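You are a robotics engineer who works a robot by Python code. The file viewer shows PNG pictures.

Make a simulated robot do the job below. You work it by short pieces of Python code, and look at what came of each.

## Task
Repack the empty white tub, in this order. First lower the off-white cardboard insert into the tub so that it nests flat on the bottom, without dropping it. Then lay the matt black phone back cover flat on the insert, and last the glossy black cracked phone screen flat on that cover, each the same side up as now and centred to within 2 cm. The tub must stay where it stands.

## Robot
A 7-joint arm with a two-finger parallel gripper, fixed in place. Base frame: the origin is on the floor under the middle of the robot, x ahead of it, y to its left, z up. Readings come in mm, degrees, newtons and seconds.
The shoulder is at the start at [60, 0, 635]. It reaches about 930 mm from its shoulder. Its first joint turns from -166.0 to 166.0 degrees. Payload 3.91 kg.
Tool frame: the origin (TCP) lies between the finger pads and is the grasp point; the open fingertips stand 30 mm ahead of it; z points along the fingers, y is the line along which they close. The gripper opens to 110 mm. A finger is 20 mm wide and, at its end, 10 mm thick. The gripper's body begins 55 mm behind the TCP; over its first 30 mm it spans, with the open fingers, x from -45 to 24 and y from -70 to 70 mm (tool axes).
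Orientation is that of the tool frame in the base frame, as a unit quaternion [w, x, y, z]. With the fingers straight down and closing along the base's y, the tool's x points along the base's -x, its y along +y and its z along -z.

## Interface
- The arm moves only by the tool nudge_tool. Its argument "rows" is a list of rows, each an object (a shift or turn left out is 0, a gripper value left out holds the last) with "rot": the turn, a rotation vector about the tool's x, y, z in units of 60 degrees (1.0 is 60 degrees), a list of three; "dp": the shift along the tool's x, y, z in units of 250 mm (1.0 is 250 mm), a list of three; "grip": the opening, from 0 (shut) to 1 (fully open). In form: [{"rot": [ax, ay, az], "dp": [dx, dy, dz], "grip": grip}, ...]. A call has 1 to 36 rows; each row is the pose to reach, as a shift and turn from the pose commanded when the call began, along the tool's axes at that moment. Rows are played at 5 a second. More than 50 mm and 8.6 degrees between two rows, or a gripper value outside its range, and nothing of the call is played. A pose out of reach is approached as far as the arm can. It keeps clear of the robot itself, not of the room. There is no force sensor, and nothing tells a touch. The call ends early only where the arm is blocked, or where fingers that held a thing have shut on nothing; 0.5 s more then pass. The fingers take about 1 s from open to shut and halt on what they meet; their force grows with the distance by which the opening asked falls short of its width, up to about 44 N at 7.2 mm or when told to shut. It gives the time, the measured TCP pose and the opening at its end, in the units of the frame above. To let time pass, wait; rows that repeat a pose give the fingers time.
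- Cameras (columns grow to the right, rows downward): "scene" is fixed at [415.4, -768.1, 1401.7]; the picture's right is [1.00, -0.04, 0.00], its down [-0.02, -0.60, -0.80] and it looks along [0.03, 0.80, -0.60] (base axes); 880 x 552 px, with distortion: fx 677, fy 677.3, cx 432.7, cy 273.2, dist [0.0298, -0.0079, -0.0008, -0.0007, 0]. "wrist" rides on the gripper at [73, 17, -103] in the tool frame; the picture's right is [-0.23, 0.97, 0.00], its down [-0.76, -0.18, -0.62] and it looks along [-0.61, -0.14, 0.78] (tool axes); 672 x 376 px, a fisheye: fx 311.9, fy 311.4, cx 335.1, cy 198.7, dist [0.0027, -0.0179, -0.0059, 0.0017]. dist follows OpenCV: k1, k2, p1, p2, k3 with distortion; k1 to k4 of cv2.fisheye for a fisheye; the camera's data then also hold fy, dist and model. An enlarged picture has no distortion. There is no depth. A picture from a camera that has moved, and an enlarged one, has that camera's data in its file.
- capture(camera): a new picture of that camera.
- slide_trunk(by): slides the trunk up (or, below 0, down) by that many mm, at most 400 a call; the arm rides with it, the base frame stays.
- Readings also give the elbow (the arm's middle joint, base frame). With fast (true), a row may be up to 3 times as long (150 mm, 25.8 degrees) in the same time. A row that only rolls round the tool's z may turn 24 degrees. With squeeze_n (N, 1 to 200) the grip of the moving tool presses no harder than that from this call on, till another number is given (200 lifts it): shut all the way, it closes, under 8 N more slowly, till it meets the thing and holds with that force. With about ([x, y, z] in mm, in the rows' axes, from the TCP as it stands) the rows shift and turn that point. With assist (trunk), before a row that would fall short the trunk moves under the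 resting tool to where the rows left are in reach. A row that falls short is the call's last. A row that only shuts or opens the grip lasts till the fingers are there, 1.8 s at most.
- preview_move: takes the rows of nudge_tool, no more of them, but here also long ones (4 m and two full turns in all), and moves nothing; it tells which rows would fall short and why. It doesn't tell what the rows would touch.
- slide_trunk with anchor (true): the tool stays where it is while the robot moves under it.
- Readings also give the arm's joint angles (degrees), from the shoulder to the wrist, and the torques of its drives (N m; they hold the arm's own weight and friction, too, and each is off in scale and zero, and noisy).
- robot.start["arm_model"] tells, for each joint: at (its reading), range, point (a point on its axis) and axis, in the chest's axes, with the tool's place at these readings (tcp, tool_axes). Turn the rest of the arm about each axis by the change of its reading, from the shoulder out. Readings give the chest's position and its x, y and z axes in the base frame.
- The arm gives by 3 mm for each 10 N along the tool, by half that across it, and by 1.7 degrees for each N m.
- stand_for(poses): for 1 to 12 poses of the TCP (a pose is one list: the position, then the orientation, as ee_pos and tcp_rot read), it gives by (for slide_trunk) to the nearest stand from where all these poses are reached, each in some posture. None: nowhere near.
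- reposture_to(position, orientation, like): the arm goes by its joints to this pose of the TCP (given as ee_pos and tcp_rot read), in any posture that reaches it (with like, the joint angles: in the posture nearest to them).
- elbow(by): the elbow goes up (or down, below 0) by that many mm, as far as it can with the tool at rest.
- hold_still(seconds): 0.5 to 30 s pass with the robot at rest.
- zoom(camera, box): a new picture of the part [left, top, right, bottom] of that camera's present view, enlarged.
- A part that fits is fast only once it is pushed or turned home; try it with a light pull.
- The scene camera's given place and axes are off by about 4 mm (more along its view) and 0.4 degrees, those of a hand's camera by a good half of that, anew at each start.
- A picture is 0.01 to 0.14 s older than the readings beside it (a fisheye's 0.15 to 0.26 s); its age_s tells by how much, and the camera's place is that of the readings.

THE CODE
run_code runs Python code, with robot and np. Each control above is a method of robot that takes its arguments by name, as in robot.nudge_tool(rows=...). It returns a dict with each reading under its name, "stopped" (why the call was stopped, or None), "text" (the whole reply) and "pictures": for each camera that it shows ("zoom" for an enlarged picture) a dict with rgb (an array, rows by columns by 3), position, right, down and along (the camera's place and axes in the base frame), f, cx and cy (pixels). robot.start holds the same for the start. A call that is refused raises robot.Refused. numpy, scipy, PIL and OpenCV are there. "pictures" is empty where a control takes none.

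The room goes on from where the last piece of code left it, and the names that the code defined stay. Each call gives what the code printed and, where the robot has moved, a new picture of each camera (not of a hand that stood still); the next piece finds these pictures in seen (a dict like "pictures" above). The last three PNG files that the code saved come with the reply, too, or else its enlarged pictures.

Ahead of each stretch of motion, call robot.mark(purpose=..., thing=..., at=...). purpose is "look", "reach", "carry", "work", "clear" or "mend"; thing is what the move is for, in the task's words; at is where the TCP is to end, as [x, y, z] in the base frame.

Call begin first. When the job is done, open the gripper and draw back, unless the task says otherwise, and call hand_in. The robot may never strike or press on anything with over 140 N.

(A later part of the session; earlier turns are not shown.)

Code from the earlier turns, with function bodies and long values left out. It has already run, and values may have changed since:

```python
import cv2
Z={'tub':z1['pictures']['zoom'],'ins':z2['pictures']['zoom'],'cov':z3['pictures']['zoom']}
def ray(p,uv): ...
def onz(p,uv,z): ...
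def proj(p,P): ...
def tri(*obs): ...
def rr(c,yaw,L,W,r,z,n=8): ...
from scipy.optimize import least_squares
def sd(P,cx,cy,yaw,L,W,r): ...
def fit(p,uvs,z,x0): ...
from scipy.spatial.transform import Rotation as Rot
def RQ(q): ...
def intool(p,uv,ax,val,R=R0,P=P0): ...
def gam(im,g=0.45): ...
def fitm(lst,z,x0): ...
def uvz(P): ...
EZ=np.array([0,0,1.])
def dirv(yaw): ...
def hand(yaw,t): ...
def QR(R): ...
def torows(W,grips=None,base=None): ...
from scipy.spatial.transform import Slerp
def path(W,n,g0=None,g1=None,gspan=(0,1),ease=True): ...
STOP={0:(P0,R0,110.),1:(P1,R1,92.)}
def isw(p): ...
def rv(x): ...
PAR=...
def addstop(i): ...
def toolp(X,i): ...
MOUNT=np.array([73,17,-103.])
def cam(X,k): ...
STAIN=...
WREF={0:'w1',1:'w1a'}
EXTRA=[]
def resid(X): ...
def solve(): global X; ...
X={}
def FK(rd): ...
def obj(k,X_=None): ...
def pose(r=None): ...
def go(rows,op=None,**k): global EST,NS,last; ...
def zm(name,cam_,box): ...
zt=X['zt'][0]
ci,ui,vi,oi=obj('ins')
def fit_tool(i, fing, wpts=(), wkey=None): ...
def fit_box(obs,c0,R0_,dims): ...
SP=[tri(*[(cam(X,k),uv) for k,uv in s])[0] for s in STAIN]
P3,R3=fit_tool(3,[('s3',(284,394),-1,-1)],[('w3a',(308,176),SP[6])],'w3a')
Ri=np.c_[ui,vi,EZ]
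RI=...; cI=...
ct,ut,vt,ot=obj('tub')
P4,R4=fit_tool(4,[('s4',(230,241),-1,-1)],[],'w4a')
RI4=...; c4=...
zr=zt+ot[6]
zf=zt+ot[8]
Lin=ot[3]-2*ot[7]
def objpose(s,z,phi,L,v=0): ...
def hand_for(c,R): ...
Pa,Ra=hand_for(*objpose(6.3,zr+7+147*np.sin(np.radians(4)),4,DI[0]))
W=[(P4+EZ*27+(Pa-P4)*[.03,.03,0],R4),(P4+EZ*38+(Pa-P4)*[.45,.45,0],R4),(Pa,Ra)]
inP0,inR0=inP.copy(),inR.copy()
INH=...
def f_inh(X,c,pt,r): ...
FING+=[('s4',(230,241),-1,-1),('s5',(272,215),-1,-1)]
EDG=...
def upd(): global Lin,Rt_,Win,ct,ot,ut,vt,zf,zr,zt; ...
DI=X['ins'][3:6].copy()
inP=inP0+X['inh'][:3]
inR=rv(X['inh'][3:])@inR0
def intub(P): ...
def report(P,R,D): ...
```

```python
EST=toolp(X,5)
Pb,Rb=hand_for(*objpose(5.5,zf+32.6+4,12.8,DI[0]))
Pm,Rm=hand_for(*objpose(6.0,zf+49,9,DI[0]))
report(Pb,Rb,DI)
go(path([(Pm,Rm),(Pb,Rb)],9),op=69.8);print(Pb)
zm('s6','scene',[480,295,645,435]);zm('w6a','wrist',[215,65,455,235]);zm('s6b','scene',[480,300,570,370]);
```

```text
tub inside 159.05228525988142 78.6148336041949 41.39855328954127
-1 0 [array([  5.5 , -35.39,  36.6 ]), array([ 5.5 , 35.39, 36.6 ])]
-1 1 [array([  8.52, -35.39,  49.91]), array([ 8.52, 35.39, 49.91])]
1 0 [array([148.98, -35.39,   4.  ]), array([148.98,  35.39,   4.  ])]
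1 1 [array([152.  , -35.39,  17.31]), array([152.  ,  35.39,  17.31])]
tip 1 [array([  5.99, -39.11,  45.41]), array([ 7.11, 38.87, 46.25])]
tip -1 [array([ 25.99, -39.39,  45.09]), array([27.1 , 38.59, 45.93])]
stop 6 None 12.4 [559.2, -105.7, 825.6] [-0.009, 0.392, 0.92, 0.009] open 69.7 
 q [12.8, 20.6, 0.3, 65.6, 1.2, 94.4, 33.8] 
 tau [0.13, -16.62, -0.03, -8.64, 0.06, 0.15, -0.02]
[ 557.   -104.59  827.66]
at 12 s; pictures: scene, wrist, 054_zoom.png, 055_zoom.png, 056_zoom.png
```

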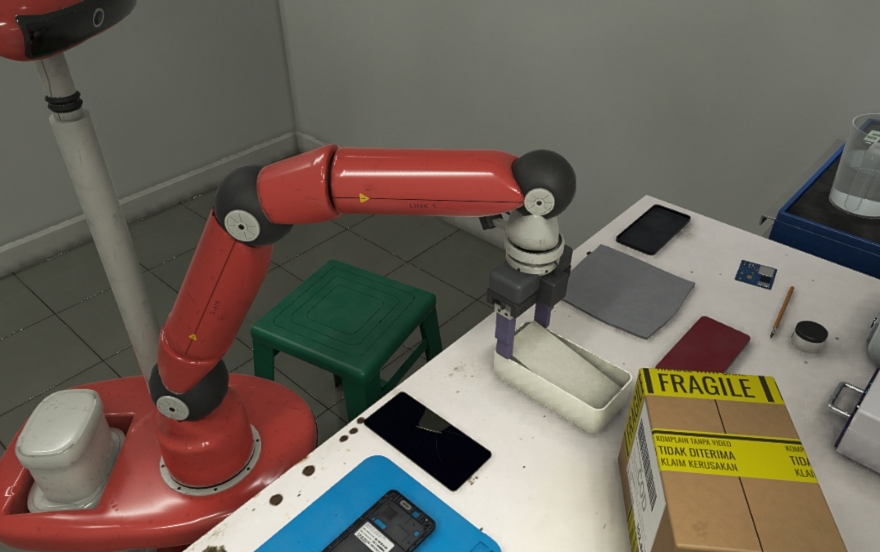

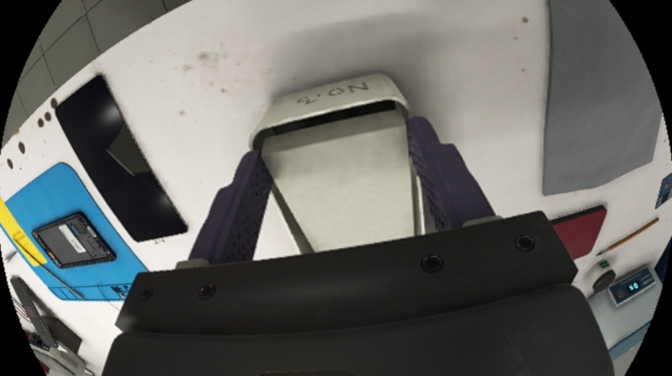

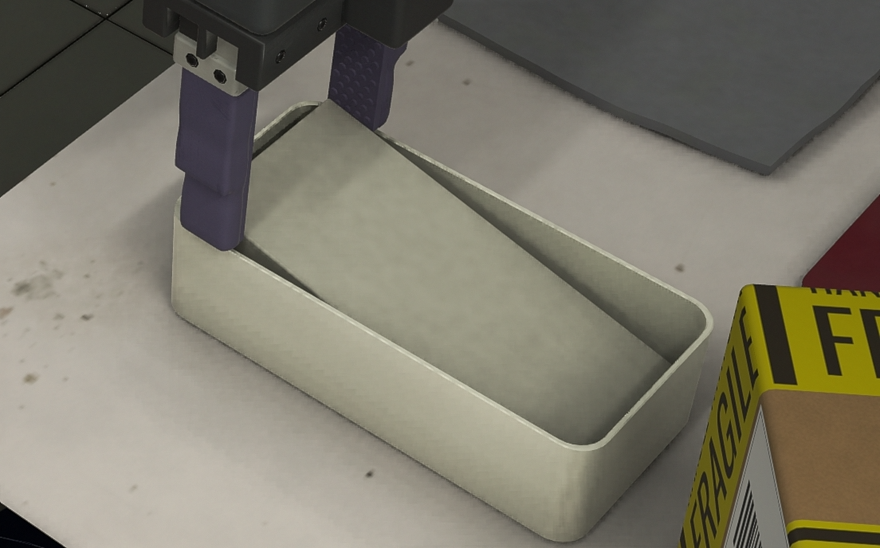

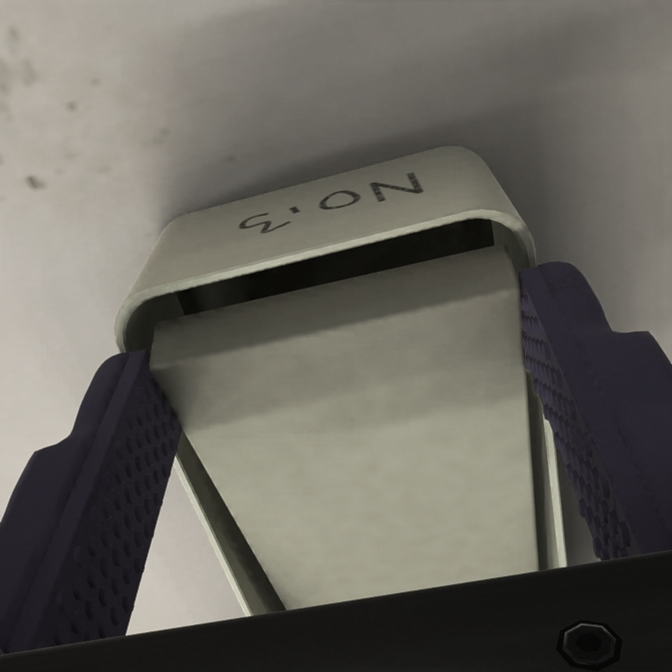

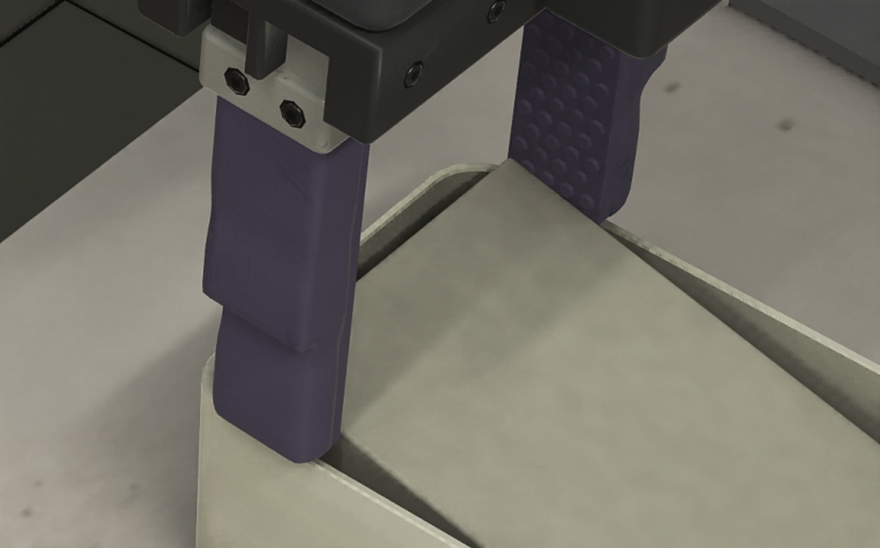

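```python
addstop(6);WREF[6]='w6a'
INH+=[('s6b',(510,157),-1,1,1),('w6a',(157,322),-1,-1,0),('w6a',(506,244),-1,1,0)]
FING+=[('s6b',(340,438),-1,-1)]
STAIN[-1].append(('w6a',(35,182)))
EDG+=[('w6a',[(260,191),(350,168),(420,151)],'tub','bot',0),('w6a',[(115,330),(246,610),(200,509),(566,560),(552,420),(300,253),(430,218),(480,209)],'tub','top',0),('w6a',[(300,262),(430,226),(200,287),(553,560),(254,608)],'tub','top',1)]
solve();upd();DI=X['ins'][3:6].copy();inP=inP0+X['inh'][:3];inR=rv(X['inh'][3:])@inR0
report(*toolp(X,6),DI)
```

```text
sc [-1.88  1.03  1.07  0.08  0.54 -0.38] +- [1.87 1.83 1.81 0.08 0.1  0.1 ]
wr [ 0.27  0.54  0.84  0.3  -0.03  0.04] +- [0.3  0.35 0.5  0.1  0.09 0.09]
zt [750.44] +- [0.47]
fin [ 9.65  0.8  29.99] +- [0.08 0.15 0.29]
ins [ 495.17 -169.87  -45.08  147.26   70.73   13.63] +- [0.31 0.35 0.11 0.4  0.22 0.15]
tub [ 601.45 -148.45  -45.11  163.1    82.2    10.99   42.79    1.98    1.45] +- [0.42 0.39 0.14 0.48 0.28 0.37 0.22 0.1  0.31]
scr [ 424.69 -226.29  -45.2   152.47   70.29    5.11    2.35] +- [0.42 0.64 0.31 0.71 0.53 0.76 0.62]
cov [839.8  212.09  45.99 150.11  70.68   7.58   6.68] +- [1.34 1.55 0.16 0.77 0.35 0.63 0.2 ]
t0 [-0.18  0.21 -1.25  0.03 -0.   -0.06] +- [0.42 0.41 0.52 0.07 0.07 0.07]
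t1 [ 0.86  0.42  0.04 -0.03 -0.02  0.1 ] +- [0.3  0.3  0.31 0.07 0.07 0.07]
t2 [-0.24 -0.15  0.1  -0.06 -0.03 -0.05] +- [0.31 0.31 0.35 0.08 0.08 0.08]
t4 [-0.22 -0.11  0.03 -0.    0.04 -0.  ] +- [0.31 0.45 0.46 0.08 0.08 0.08]
t5 [-1.17 -0.45 -0.69 -0.1   0.09  0.03] +- [0.35 0.33 0.33 0.09 0.1  0.08]
inh [-0.13  0.    0.01 -0.02  0.    0.07] +- [0.25 0.22 0.4  0.28 0.21 0.15]
t6 [-0.16  0.24  1.36 -0.09 -0.21  0.05] +- [0.35 0.34 0.35 0.08 0.09 0.08]
rms 0.8408083472365095 max 4.296453486708326
tub inside 159.14626533810588 78.24674239837957 41.34168145486342
-1 0 [array([  7.36, -34.48,  35.91]), array([ 7.61, 36.25, 36.15])]
-1 1 [array([ 10.41, -34.53,  49.19]), array([10.67, 36.19, 49.43])]
1 0 [array([150.87, -34.88,   2.9 ]), array([151.12,  35.84,   3.14])]
1 1 [array([153.92, -34.94,  16.18]), array([154.18,  35.78,  16.42])]
tip 1 [array([  7.91, -38.19,  44.85]), array([ 9.27, 39.79, 45.71])]
tip -1 [array([ 27.91, -38.54,  44.45]), array([29.26, 39.45, 45.31])]
at 12 s; pictures: none, as the robot has not moved
```

```python
EST=toolp(X,6)
Pc_=EST[0]-ut*5.8-vt*0.7-EZ*3.0
robot.mark(purpose='carry',thing='off-white cardboard insert',at=Pc_.tolist())
go(path([(Pc_,EST[1])],4),op=69.8);print(Pc_)
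zm('s7','scene',[480,295,645,435]);zm('w7a','wrist',[215,65,455,235]);zm('s7b','scene',[480,300,570,370]);
def shift(k1,k2,box):
    l,t,r,b=box;a=cv2.cvtColor(Z[k1]['rgb'],cv2.COLOR_RGB2GRAY)[t:b,l:r].astype(np.float32);c=cv2.cvtColor(Z[k2]['rgb'],cv2.COLOR_RGB2GRAY)[t:b,l:r].astype(np.float32)
    M=np.eye(2,3,dtype=np.float32);cc,M=cv2.findTransformECC(a,c,M,cv2.MOTION_TRANSLATION);return cc,M[:,2]
print(shift('s6','s7',(530,420,640,548)))
```

```text
stop 7 None 13.5 [553.5, -101.2, 825.0] [-0.008, 0.39, 0.921, 0.007] open 69.7 
 q [12.4, 19.5, 0.4, 67.5, 0.9, 93.5, 34.1] 
 tau [0.4, -15.07, -0.08, -6.55, 0.2, 0.2, 0.02]
[ 554.45 -101.84  823.96]
(0.9969764842511846, array([-7.75, -2.69], dtype=float32))
at 13 s; pictures: scene, wrist, 059_zoom.png, 060_zoom.png, 061_zoom.png
```

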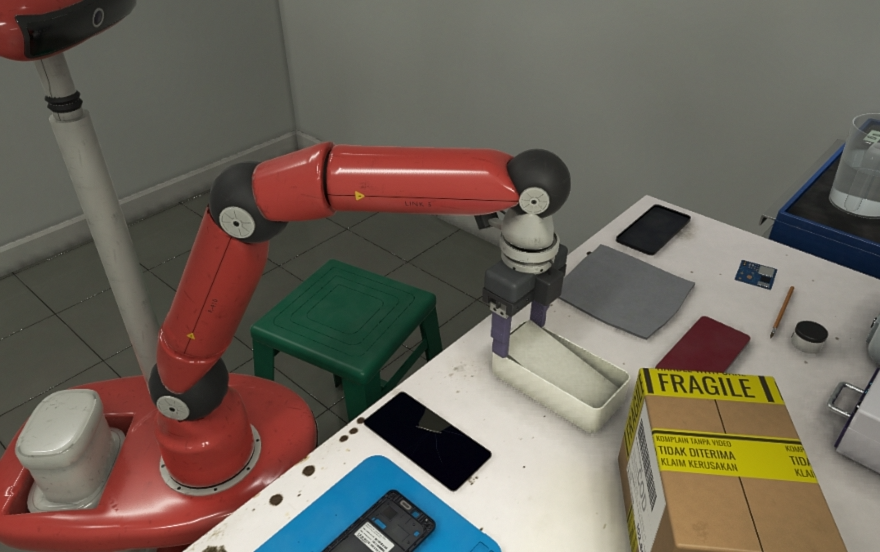

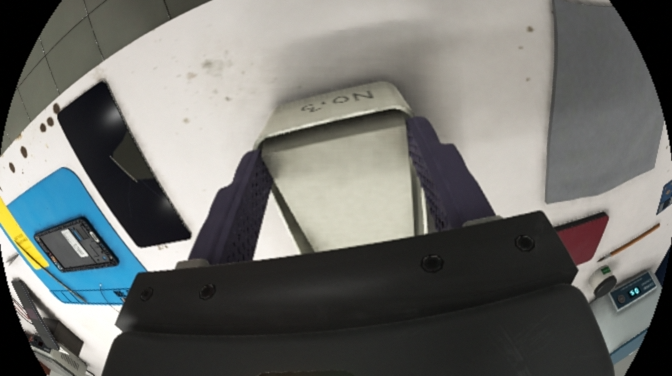

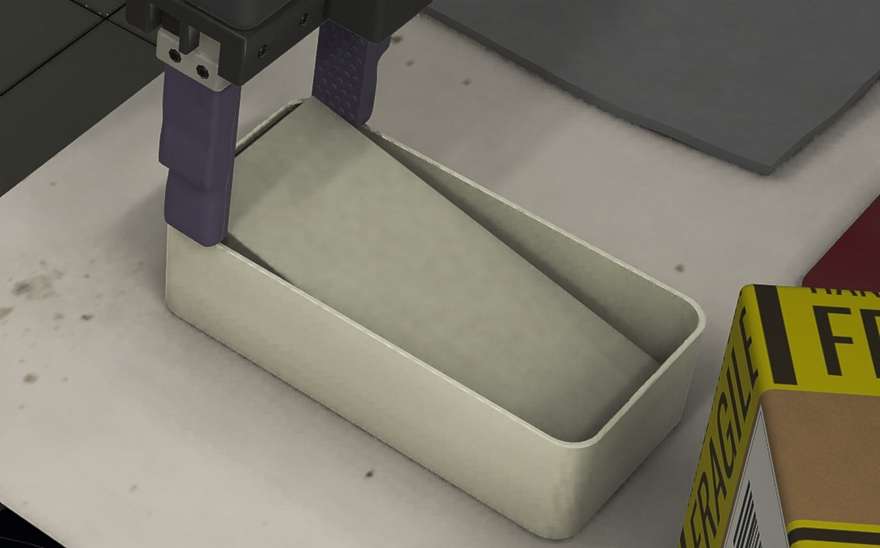

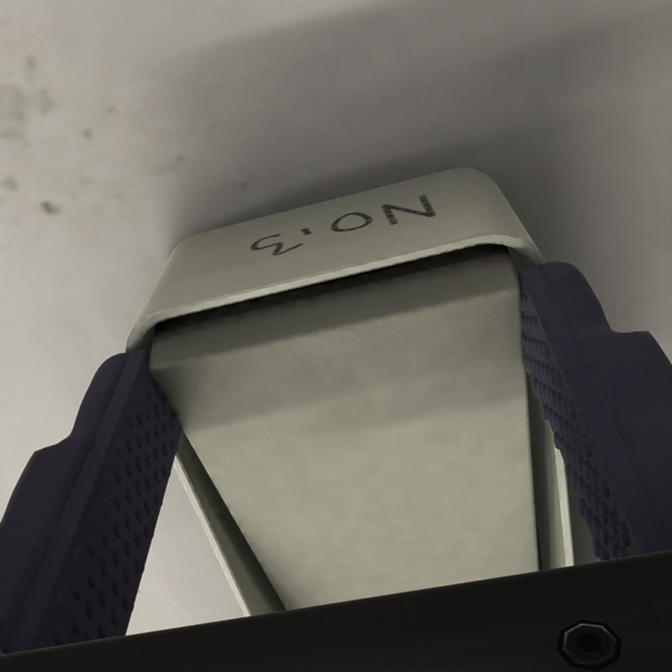

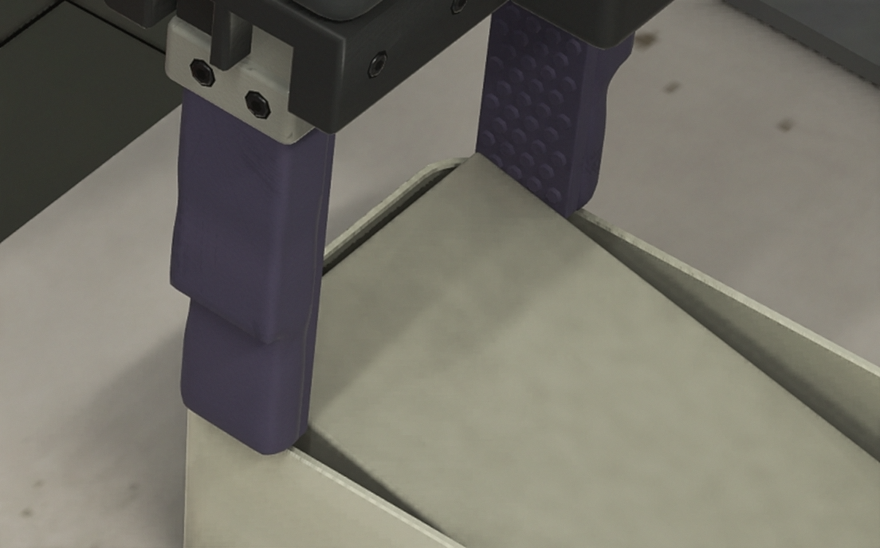

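```python
addstop(7);WREF[7]='w7a'
INH+=[('s7b',(477,152),-1,1,1)]
FING+=[('s7b',(307,432),-1,-1)]
STAIN[-1].append(('w7a',(49,208)))
PAR['dt']=(np.zeros(3),[5,5,2])
EDG2=[('w7a',[(260,215),(350,191),(430,173)],'bot',0),('w7a',[(127,350),(249,615),(200,508),(575,560),(560,420),(300,273),(430,241),(490,233)],'top',0),('w7a',[(300,282),(430,249),(200,308),(560,560),(256,612)],'top',1),
('s7',[(706,319),(574,448),(400,349),(550,209),(650,390)],'top',0),('s7',[(555,539)],'bot',0),('s7b',[(700,267),(870,366),(400,520),(380,206)],'top',0)]
def f_t2(X,c,pt,r):
    o=X['tub'].copy();o[:3]+=X['dt']
    for k,uvs,lev,ins in EDG2:
        z=X['zt'][0]+{'top':o[6],'bot':0}[lev]
        r.extend((sd(np.array([onz(c(k),uv,z) for uv in uvs]),*o[:6])+(o[7] if ins else 0))/0.4)
EXTRA.append(f_t2)
solve()
def upd():
    global zt,ct,ut,vt,ot,zr,zf,Lin,Win,Rt_
    o=X['tub'].copy();o[:3]+=X['dt']
    zt=X['zt'][0];ct,ut,vt,ot=obj('tub',{'tub':o});zr=zt+ot[6];zf=zt+ot[8];Lin=ot[3]-2*ot[7];Win=ot[4]-2*ot[7];Rt_=np.c_[ut,vt,EZ]
upd();DI=X['ins'][3:6].copy();inP=inP0+X['inh'][:3];inR=rv(X['inh'][3:])@inR0
report(*toolp(X,7),DI);print(toolp(X,7)[0])
```

```text
sc [-1.41  1.74  0.96  0.06  0.58 -0.37] +- [1.84 1.79 1.76 0.08 0.1  0.1 ]
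wr [0.21 0.56 0.75 0.31 0.01 0.03] +- [0.29 0.35 0.5  0.1  0.09 0.09]
zt [750.44] +- [0.45]
fin [ 9.64  0.8  29.96] +- [0.08 0.14 0.29]
ins [ 495.04 -169.68  -45.07  147.19   70.69   13.56] +- [0.29 0.33 0.11 0.39 0.22 0.15]
tub [ 601.31 -148.24  -45.12  163.13   82.11   11.01   42.61    1.97    1.28] +- [0.38 0.36 0.14 0.45 0.27 0.34 0.2  0.1  0.31]
scr [ 424.6  -226.08  -45.19  152.42   70.22    5.11    2.35] +- [0.41 0.63 0.31 0.7  0.53 0.76 0.62]
cov [839.15 211.5   45.98 149.76  70.6    7.57   6.67] +- [1.28 1.49 0.16 0.75 0.35 0.63 0.2 ]
t0 [-0.17  0.32 -1.42  0.04 -0.01 -0.06] +- [0.41 0.41 0.51 0.07 0.07 0.07]
t1 [ 0.77  0.56 -0.09 -0.04 -0.03  0.09] +- [0.29 0.29 0.29 0.07 0.07 0.07]
t2 [-0.35 -0.02  0.03 -0.06 -0.03 -0.05] +- [0.29 0.3  0.34 0.08 0.08 0.08]
t4 [-0.27 -0.07  0.04 -0.01  0.05 -0.02] +- [0.3  0.45 0.46 0.08 0.08 0.08]
t5 [-1.25 -0.28 -0.88 -0.1   0.11  0.03] +- [0.32 0.31 0.32 0.09 0.1  0.08]
inh [-0.02  0.04 -0.08 -0.04  0.04  0.03] +- [0.24 0.22 0.4  0.28 0.2  0.15]
t6 [-0.29  0.41  1.17 -0.09 -0.19  0.05] +- [0.32 0.32 0.33 0.08 0.09 0.08]
t7 [ 0.33 -0.41 -0.   -0.07 -0.16 -0.03] +- [0.32 0.34 0.34 0.08 0.1  0.08]
dt [-1.5   1.7   0.34] +- [0.21 0.24 0.28]
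rms 1.0594886195983577 max 13.164180986816113
tub inside 159.17871942431293 78.16381514208946 41.33125414365327
-1 0 [array([  3.44, -35.35,  34.32]), array([ 3.83, 35.33, 34.36])]
-1 1 [array([  6.46, -35.38,  47.54]), array([ 6.85, 35.31, 47.57])]
1 0 [array([146.95, -36.13,   1.6 ]), array([147.34,  34.56,   1.63])]
1 1 [array([149.96, -36.15,  14.81]), array([150.35,  34.54,  14.85])]
tip 1 [array([  4.01, -39.04,  43.15]), array([ 5.57, 38.94, 43.76])]
tip -1 [array([ 24.  , -39.44,  42.8 ]), array([25.56, 38.54, 43.42])]
[ 553.83 -101.61  825.  ]
at 13 s; pictures: none, as the robot has not moved
```

```python
EST=toolp(X,7)
Pd=EST[0]-EZ*1.7
robot.mark(purpose='carry',thing='off-white cardboard insert',at=Pd.tolist())
rows=path([(Pd,EST[1])],3);rows.append(dict(rows[-1],grip=75/110))
go(rows)
zm('s8','scene',[480,295,645,435]);zm('w8a','wrist',[215,65,455,235]);
print(shift('s7','s8',(530,420,640,548)))
```

```text
stop 8 None 14.7 [553.3, -101.0, 824.7] [-0.006, 0.391, 0.92, 0.005] open 74.3 
 q [12.2, 19.5, 0.3, 67.6, 0.6, 93.4, 34.1] 
 tau [0.43, -13.14, -0.49, -6.12, -0.08, 0.23, 0.03]
(0.9735824677651703, array([-4.48,  4.2 ], dtype=float32))
at 15 s; pictures: scene, wrist, 064_zoom.png, 065_zoom.png
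```

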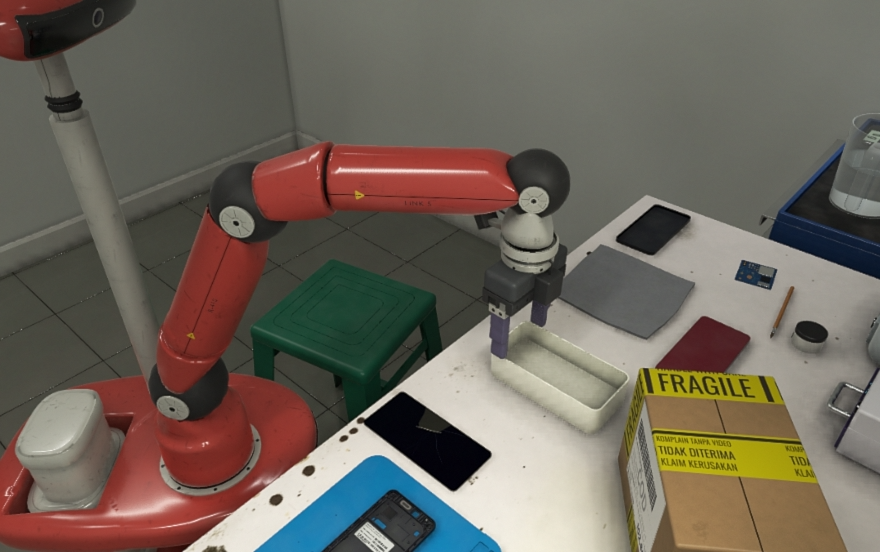

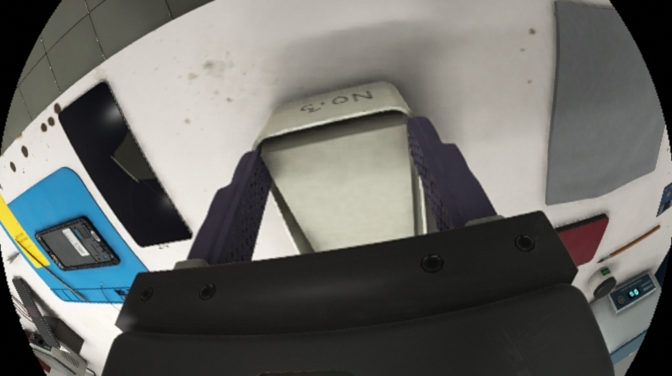

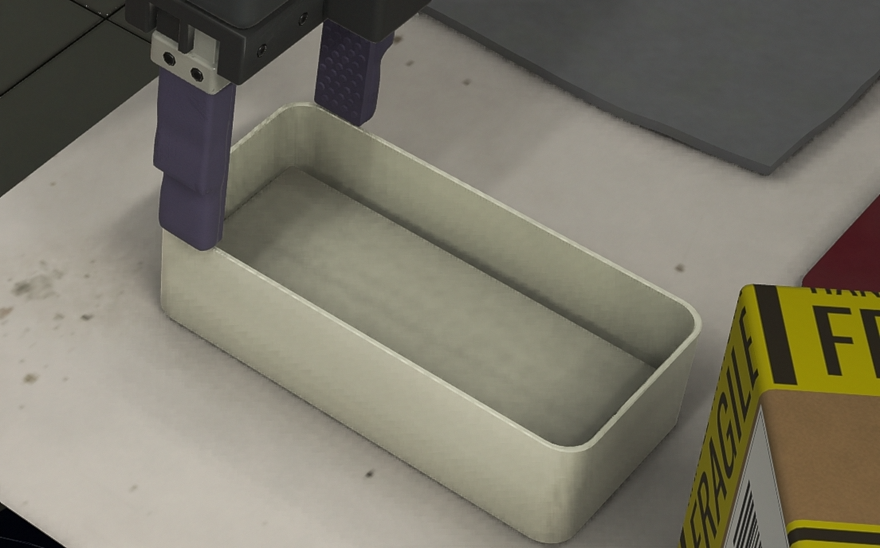

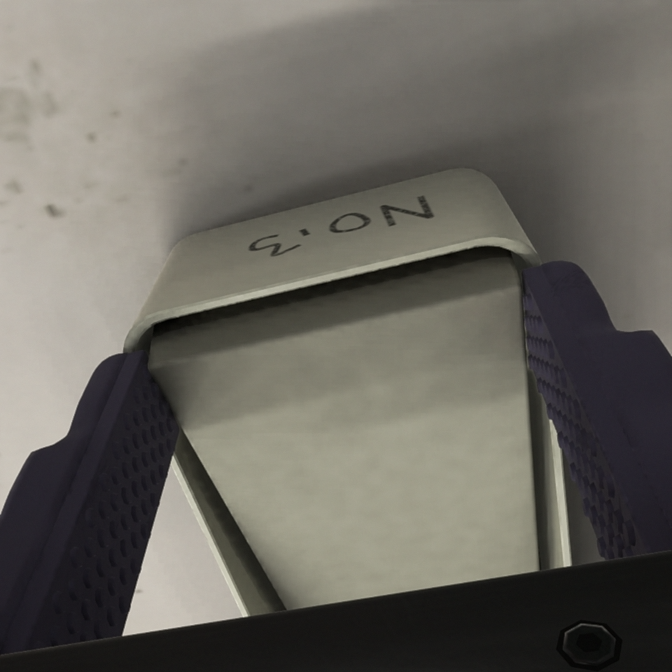

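```python
import time;time.sleep(0.6)
zm('s8','scene',[480,295,645,435]);zm('w8a','wrist',[215,65,455,235]);zm('cov3','scene',[560,180,720,290])
cc,uc,vc,oc=obj('cov');print(oc)
for t in (34,36,38,40):
    Rc=hand(oc[2],t);Kc=cc-uc*(oc[3]/2-16)+EZ*(zt+1);Pc=Kc-30*Rc[:,2]-10*Rc[:,0]
    print(t,Pc,robot.preview_move(rows=torows([(pose()[0]+EZ*40,pose()[1]),(Pc+EZ*35-uc*15,Rc),(Pc,Rc),(Pc+EZ*25-uc*8,Rc)]))['text'])
```

```text
[839.15 211.5   45.98 149.76  70.6    7.57   6.67]
34 [792.33 163.06 781.9 ] would fall short: row 2, 3, 4 (row 2: the arm is stretched; short by 20.0 mm and 5.0 degrees; no clear posture reaches the last pose from here; it does with the tool turned by [22.0, -21.0, 0.0] degrees about the base axes; with assist the robot looks for a place from which the rows are in reach)
36 [791.6  162.3  781.59] would fall short: row 2 (row 2: the arm is stretched; short by 8.0 mm and 2.0 degrees; no clear posture reaches the last pose from here; it does with the tool turned by [22.0, -21.0, 0.0] degrees about the base axes; with assist the robot looks for a place from which the rows are in reach)
38 [790.87 161.54 781.24] every row is in reach
40 [790.15 160.8  780.85] every row is in reach
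at 15 s; pictures: scene, wrist, 067_zoom.png, 068_zoom.png, 069_zoom.png
```

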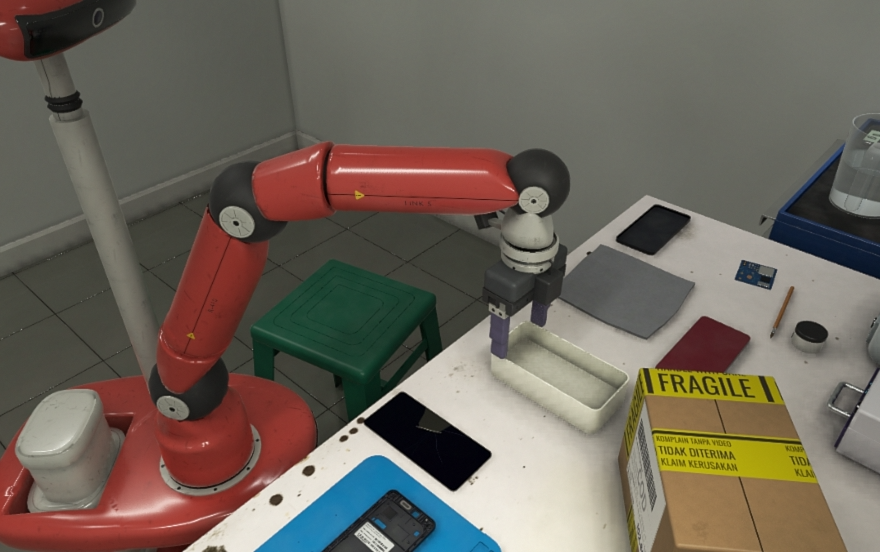

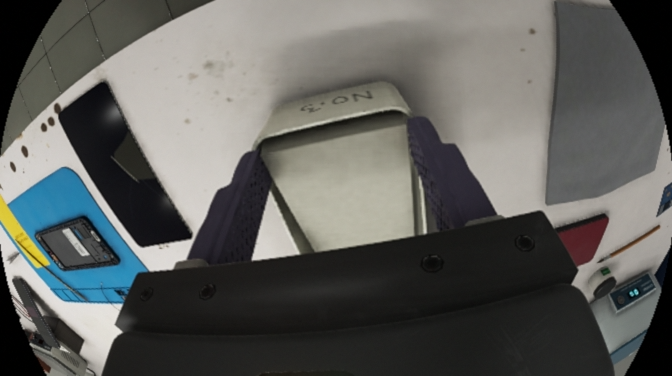

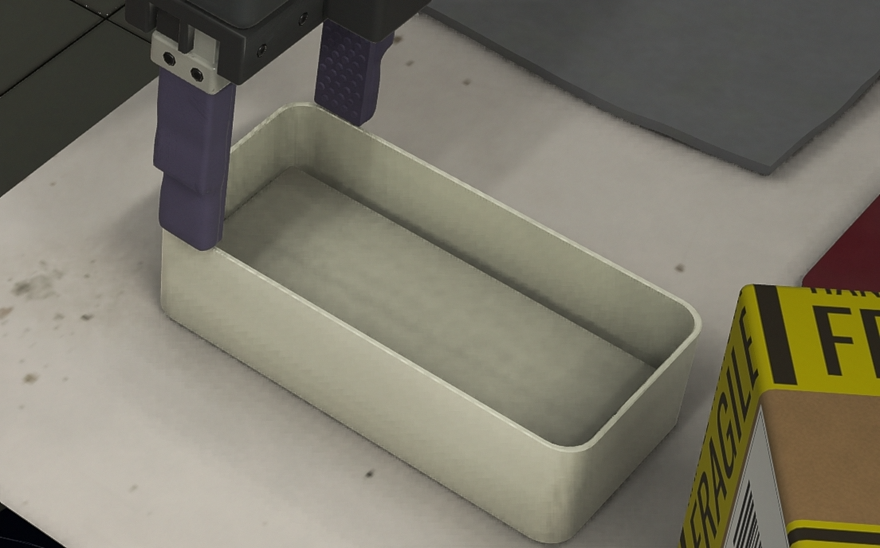

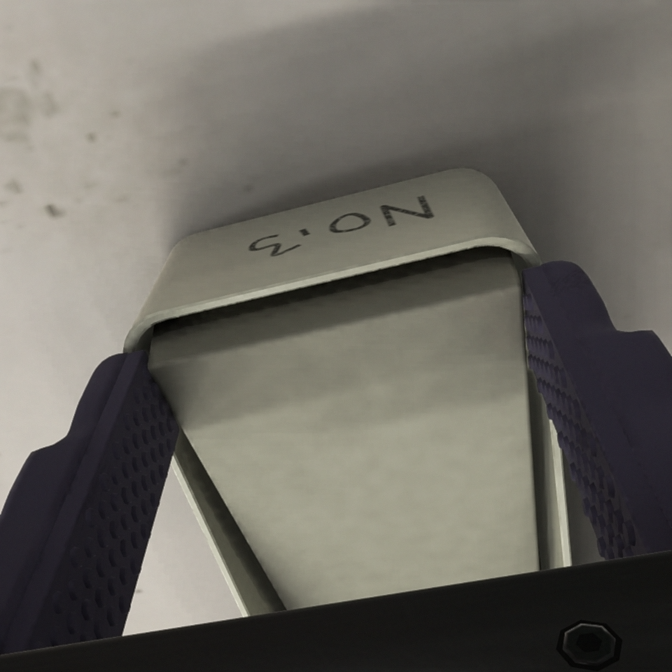

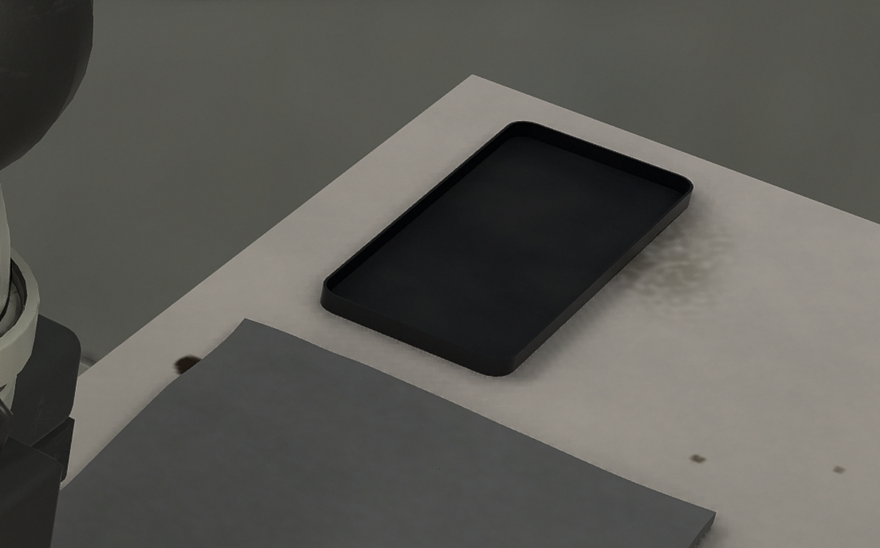

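```python
Rc=hand(oc[2],40);Kc=cc-uc*(oc[3]/2-17)+EZ*(zt+1);Pc=Kc-30*Rc[:,2]-10*Rc[:,0]
Ps,Rs=pose();prec=Pc+EZ*25-uc*10
sl=Slerp([0,1],Rot.from_matrix([Rs,Rc]))
W=[(Ps+EZ*25,sl(0.01).as_matrix()),(Ps*.55+prec*.45+EZ*42,sl(.5).as_matrix()),(prec,Rc)]
rows=path(W,24,75,90,(0.15,0.8))
print(robot.preview_move(rows=rows)['text'])
robot.mark(purpose='reach',thing='matt black phone back cover',at=Pc.tolist())
go(rows,op=90);print(prec,QR(Rc))
zm('s9','scene',[595,175,725,265]);zm('w9a','wrist',[215,65,455,245]);zm('s9t','scene',[480,305,645,440]);
```

```text
every row is in reach
stop 9 None 19.9 [785.7, 155.7, 804.8] [0.318, -0.364, 0.865, 0.134] open 89.7 
 q [1.8, 47.8, 23.8, 32.8, 5.7, 68.0, -36.8] 
 tau [0.35, -24.38, 2.0, -7.91, 0.44, -0.68, 0.03]
[783.9  154.33 805.85] [np.float64(0.3148573426807078), np.float64(-0.366997912029417), np.float64(0.8650634393647308), np.float64(0.13357631601655404)]
at 20 s; pictures: scene, wrist, 077_zoom.png, 078_zoom.png, 079_zoom.png
```

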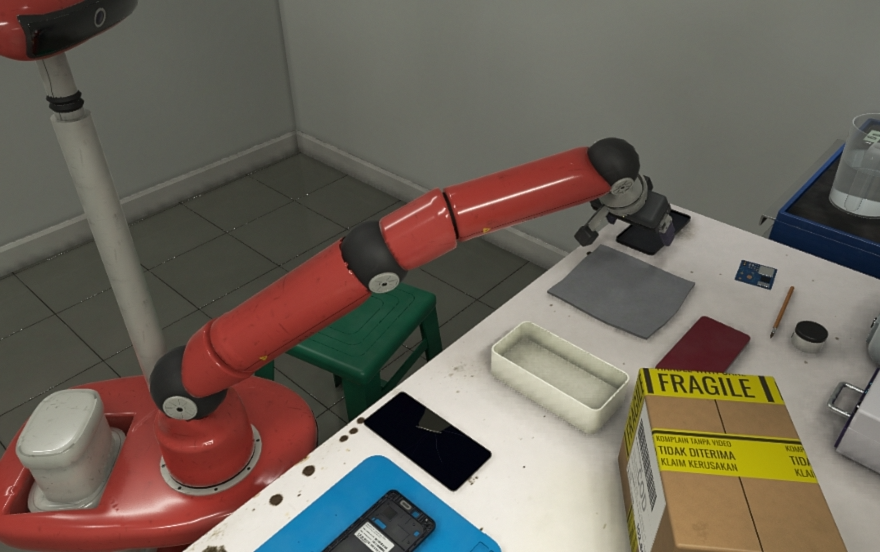

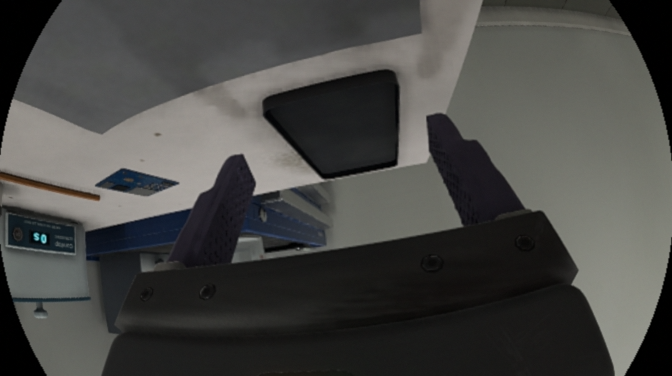

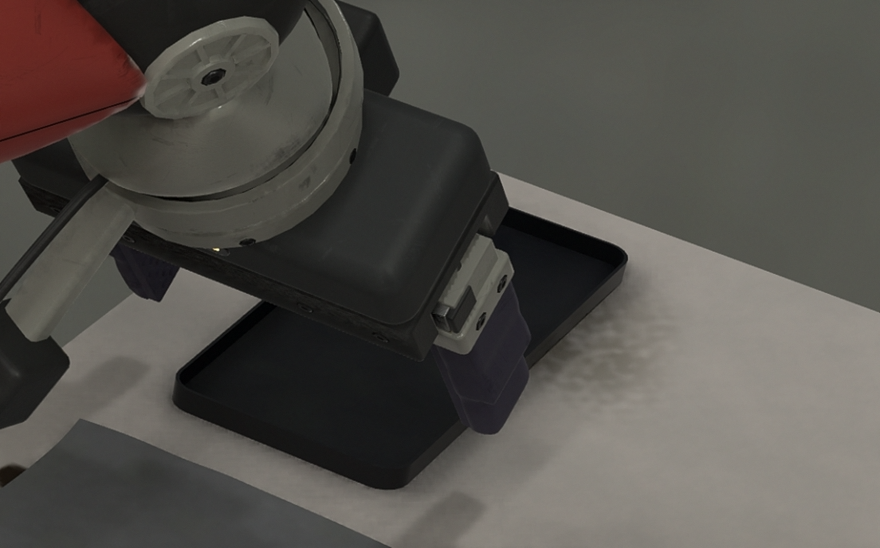

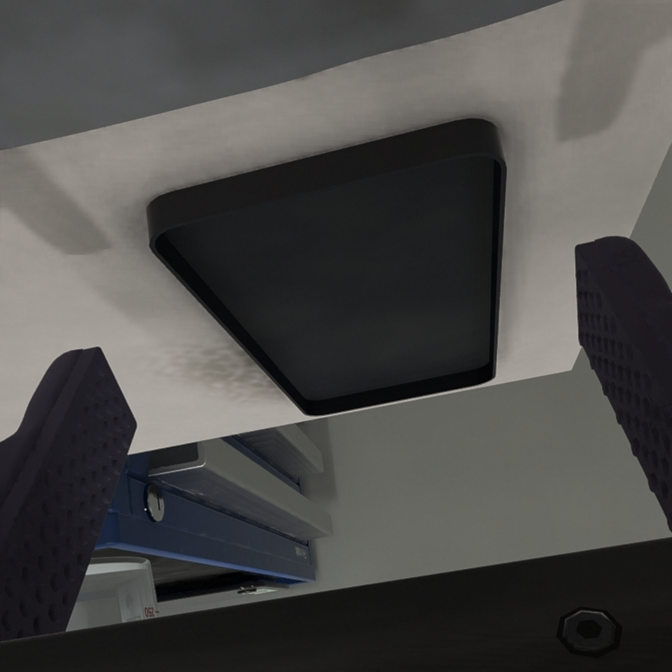

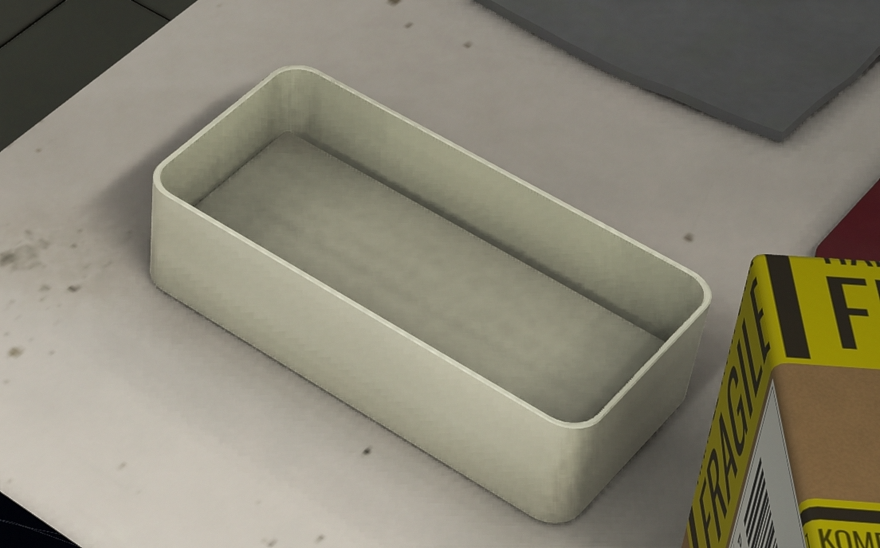

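```python
EDG2[3]=('s7',[(706,319),(574,448),(400,349),(550,209)],'top',0)
addstop(9);WREF[9]='w9a'
FING+=[('s9',(161,303),1,1),('w9a',(575,246),1,1),('w9a',(579,344),-1,1),('w9a',(100,346),1,-1),('w9a',(138,425),-1,-1)]
EDG+=[('w9a',[(165,195),(300,159),(450,122),(480,119)],'cov','bot',0),('w9a',[(149,243),(230,335),(300,411),(400,399),(470,387),(507,170),(501,270),(496,360),(300,193),(450,157)],'cov','top',0)]
STAIN.append([('cov3',(472,74)),('w9a',(572,371))])
solve();upd()
r=resid(X);print(len(r),[(i,round(float(v),1)) for i,v in enumerate(r) if abs(v)>3.])
cc,uc,vc,oc=obj('cov');P9,R9=toolp(X,9)
def tipsrel(P,R,op,c,u,v,L):
  for sx in (1,-1):
    for sy in (1,-1):
      q=P+R@[10*sx,op/2*sy,30]-c;print(sx,sy,np.array([q@u+L/2,q@v,q[2]-zt]))
tipsrel(P9,R9,90,cc,uc,vc,oc[3])
```

```text
sc [-1.46  0.78  1.05  0.1   0.48 -0.27] +- [1.43 1.31 1.62 0.07 0.08 0.07]
wr [ 0.33  0.28  0.35  0.25  0.08 -0.12] +- [0.23 0.3  0.41 0.09 0.08 0.07]
zt [750.48] +- [0.43]
fin [ 9.7   0.82 29.88] +- [0.07 0.11 0.3 ]
ins [ 495.1  -169.53  -44.93  147.28   70.81   13.58] +- [0.28 0.31 0.09 0.33 0.17 0.15]
tub [ 601.43 -147.79  -44.98  163.13   82.26   10.88   42.73    1.96    1.4 ] +- [0.32 0.31 0.12 0.39 0.21 0.35 0.18 0.1  0.3 ]
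scr [ 424.73 -226.2   -45.09  152.46   70.34    5.11    2.35] +- [0.39 0.61 0.31 0.67 0.52 0.76 0.62]
cov [839.5  213.92  46.08 150.41  70.76   7.72   6.64] +- [0.71 0.76 0.13 0.49 0.27 0.54 0.15]
t0 [-0.13  0.22 -1.12  0.02 -0.03 -0.06] +- [0.39 0.39 0.49 0.07 0.07 0.06]
t1 [ 0.71  0.5   0.07 -0.04 -0.06  0.11] +- [0.29 0.29 0.27 0.07 0.07 0.07]
t2 [-0.38 -0.02  0.13 -0.05 -0.03 -0.04] +- [0.29 0.3  0.32 0.08 0.08 0.08]
t4 [-0.3  -0.09  0.05 -0.01  0.04 -0.02] +- [0.3  0.45 0.45 0.08 0.08 0.08]
t5 [-1.21 -0.09 -0.71 -0.1   0.1   0.03] +- [0.29 0.29 0.31 0.09 0.1  0.08]
inh [ 0.09  0.21 -0.12 -0.07  0.05 -0.1 ] +- [0.22 0.21 0.4  0.28 0.2  0.14]
t6 [-0.25  0.63  1.3  -0.09 -0.2   0.05] +- [0.28 0.29 0.32 0.08 0.09 0.08]
t7 [ 0.3  -0.1   0.05 -0.07 -0.17 -0.03] +- [0.29 0.31 0.33 0.08 0.1  0.08]
dt [-1.65  1.85  0.28] +- [0.22 0.25 0.29]
t9 [-0.58 -0.66 -0.28  0.06  0.06 -0.01] +- [0.54 0.53 0.37 0.09 0.08 0.08]
rms 1.0618801426974924 max 13.28918542215872
584 [(154, -3.8), (424, 4.0), (489, -4.4), (539, 3.0), (573, -3.5), (578, 13.3)]
1 1 [ 7.23 43.28 24.79]
1 -1 [  6.55 -46.71  24.63]
-1 1 [22.47 43.14 37.74]
-1 -1 [ 21.78 -46.85  37.59]
at 20 s; pictures: none, as the robot has not moved
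```

```python
EDG2[3]=('s7',[(706,319),(574,448),(400,349)],'top',0)
solve();upd();cc,uc,vc,oc=obj('cov');EST=toolp(X,9)
Rc=hand(oc[2],40);Kc=cc-uc*(oc[3]/2-16)+EZ*(zt+1.2);Pc=Kc-30*Rc[:,2]-10*Rc[:,0]
robot.mark(purpose='reach',thing='matt black phone back cover',at=Pc.tolist())
go(path([(Pc,Rc)],6,90,81),op=81);print(Pc,QR(Rc))
zm('s10','scene',[595,190,705,265]);zm('w10a','wrist',[215,85,455,235]);
```

```text
sc [-1.54  0.78  1.05  0.1   0.47 -0.27] +- [1.43 1.31 1.62 0.07 0.08 0.07]
wr [ 0.32  0.29  0.39  0.25  0.08 -0.11] +- [0.23 0.3  0.41 0.09 0.08 0.07]
zt [750.48] +- [0.43]
fin [ 9.7   0.81 29.88] +- [0.07 0.11 0.3 ]
ins [ 495.11 -169.53  -44.92  147.28   70.81   13.58] +- [0.28 0.31 0.09 0.33 0.18 0.15]
tub [ 601.45 -147.76  -44.97  163.12   82.2    10.85   42.7     1.94    1.4 ] +- [0.32 0.31 0.12 0.39 0.21 0.35 0.18 0.1  0.3 ]
scr [ 424.75 -226.22  -45.08  152.45   70.35    5.11    2.35] +- [0.39 0.61 0.31 0.67 0.52 0.76 0.62]
cov [839.55 213.99  46.08 150.44  70.76   7.72   6.64] +- [0.71 0.76 0.13 0.49 0.27 0.54 0.15]
t0 [-0.13  0.23 -1.11  0.02 -0.02 -0.06] +- [0.39 0.39 0.49 0.07 0.07 0.06]
t1 [ 0.72  0.51  0.08 -0.05 -0.06  0.11] +- [0.29 0.29 0.27 0.07 0.07 0.07]
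t2 [-0.37 -0.02  0.13 -0.05 -0.04 -0.04] +- [0.29 0.3  0.31 0.08 0.08 0.08]
t4 [-0.3  -0.1   0.04 -0.01  0.04 -0.02] +- [0.3  0.45 0.45 0.08 0.08 0.08]
t5 [-1.2  -0.07 -0.73 -0.1   0.1   0.03] +- [0.28 0.29 0.31 0.09 0.1  0.08]
inh [ 0.09  0.22 -0.13 -0.08  0.05 -0.1 ] +- [0.22 0.21 0.4  0.28 0.2  0.14]
t6 [-0.24  0.64  1.28 -0.09 -0.2   0.05] +- [0.28 0.29 0.32 0.08 0.09 0.08]
t7 [ 0.25 -0.16  0.08 -0.07 -0.17 -0.04] +- [0.29 0.31 0.33 0.08 0.1  0.08]
dt [-1.8   1.69  0.17] +- [0.22 0.25 0.29]
t9 [-0.57 -0.63 -0.26  0.06  0.06 -0.  ] +- [0.54 0.53 0.37 0.09 0.08 0.08]
rms 0.9068663286569383 max 4.430501374035623
stop 10 None 21.4 [789.4, 161.4, 782.3] [0.315, -0.369, 0.864, 0.137] open 80.9 
 q [1.9, 48.3, 24.0, 36.1, 5.9, 64.8, -37.8] 
 tau [-0.27, -23.79, 1.7, -8.5, 0.28, -0.5, 0.03]
[790.41 162.96 781.09] [np.float64(0.31473688774330977), np.float64(-0.36777702292234815), np.float64(0.864732492144168), np.float64(0.13385988919077352)]
at 21 s; pictures: scene, wrist, 082_zoom.png, 083_zoom.png
```

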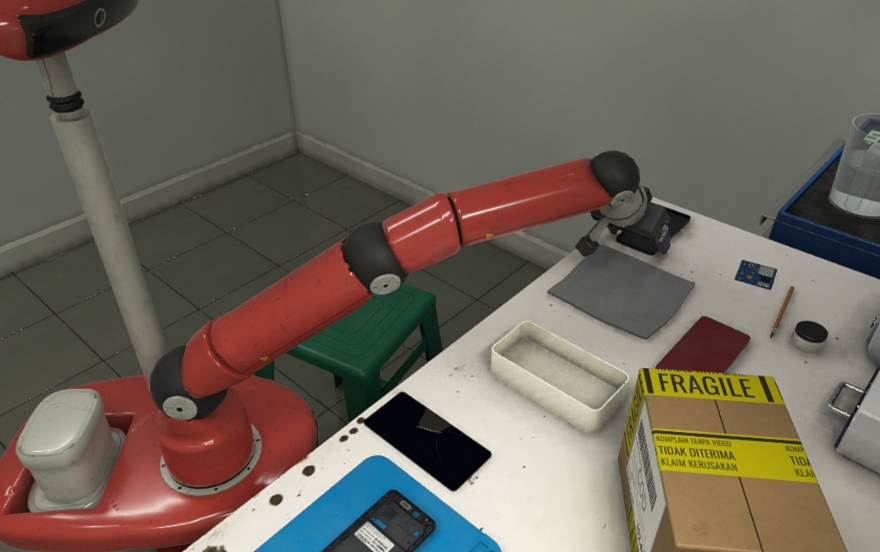

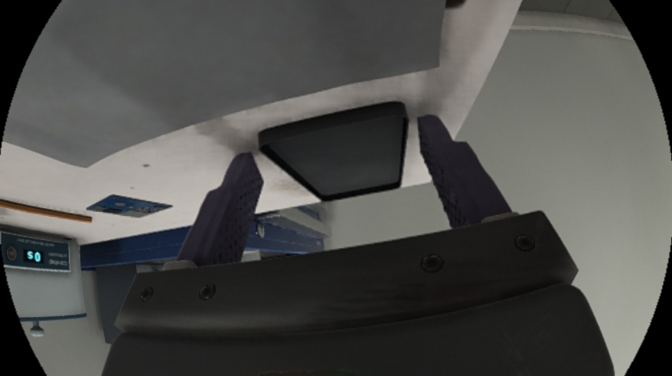

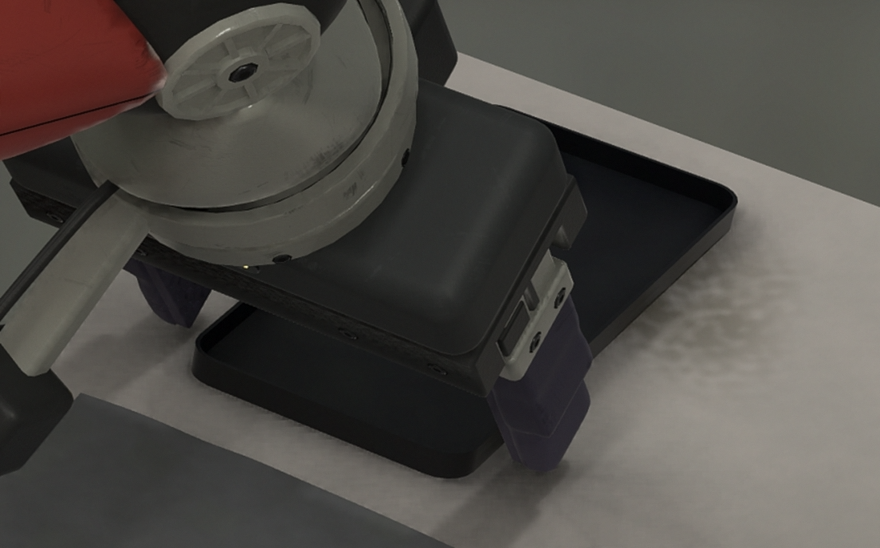

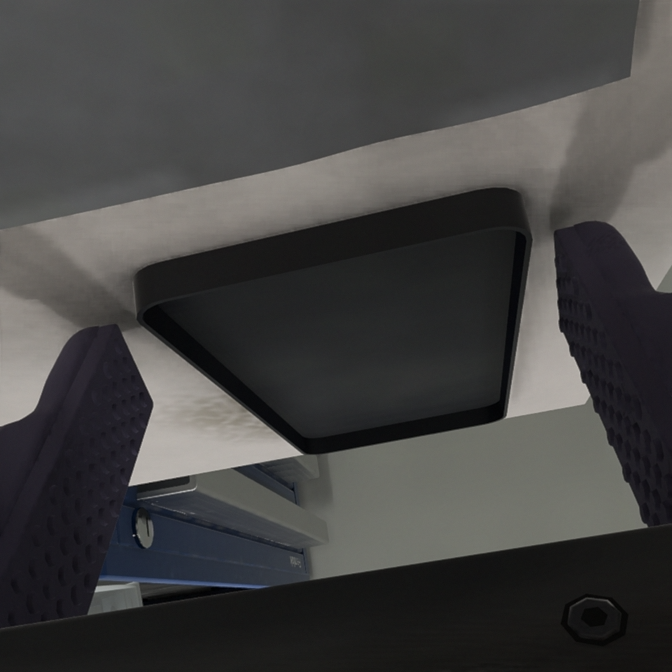

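```python
import io,contextlib
def qsolve(keys):
    with contextlib.redirect_stdout(io.StringIO()) as f: solve()
    print('\n'.join(l for l in f.getvalue().split('\n') if l.split(' ')[0] in keys+['rms']));upd()
addstop(10);WREF[10]='w10a'
FING+=[('s10',(190,329),1,1),('w10a',(553,231),1,1),('w10a',(118,323),1,-1),('w10a',(154,403),-1,-1)]
EDG+=[('w10a',[(150,265),(300,229),(450,195),(495,187)],'cov','bot',0),('w10a',[(137,317),(220,386),(300,451),(400,441),(480,426),(533,238),(520,330),(300,268),(450,234)],'cov','top',0)]
qsolve(['zt','cov','t9','t10']);cc,uc,vc,oc=obj('cov');P10,R10=toolp(X,10);tipsrel(P10,R10,81,cc,uc,vc,oc[3])
```

```text
zt [750.19] +- [0.41]
cov [839.79 215.12  46.18 151.03  70.82   7.93   6.69] +- [0.57 0.6  0.12 0.43 0.25 0.5  0.12]
t9 [-0.7  -0.11 -0.29  0.13  0.05  0.03] +- [0.44 0.43 0.35 0.08 0.08 0.07]
t10 [ 0.38 -0.28  0.42 -0.01  0.03 -0.21] +- [0.43 0.46 0.33 0.07 0.08 0.09]
rms 0.9107640493252575 max 4.620537530536416
1 1 [13.65 39.32  3.33]
1 -1 [ 13.58 -41.68   2.96]
-1 1 [28.94 39.24 16.23]
-1 -1 [ 28.87 -41.76  15.86]
at 21 s; pictures: none, as the robot has not moved
```

```python
EST=(P10,R10);tgt=P10-EZ*2.4+uc*1.0+vc*1.1
robot.mark(purpose='reach',thing='matt black phone back cover',at=tgt.tolist())
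rows=path([(tgt,R10)],2,81,78);rows.append(dict(rows[-1],grip=0.0))
go(rows,squeeze_n=18);print(tgt)
zm('s11','scene',[595,190,705,265]);zm('w11a','wrist',[215,85,455,235]);
```

```text
stop 11 None 22.9 [789.7, 163.3, 779.3] [0.314, -0.368, 0.865, 0.135] open 70.5 
 q [1.7, 48.3, 23.9, 36.4, 5.7, 64.5, -37.6] 
 tau [0.07, -22.59, 1.61, -7.73, 0.18, -0.25, 0.03]
[789.68 162.6  780.32]
at 23 s; pictures: scene, wrist, 086_zoom.png, 087_zoom.png
```

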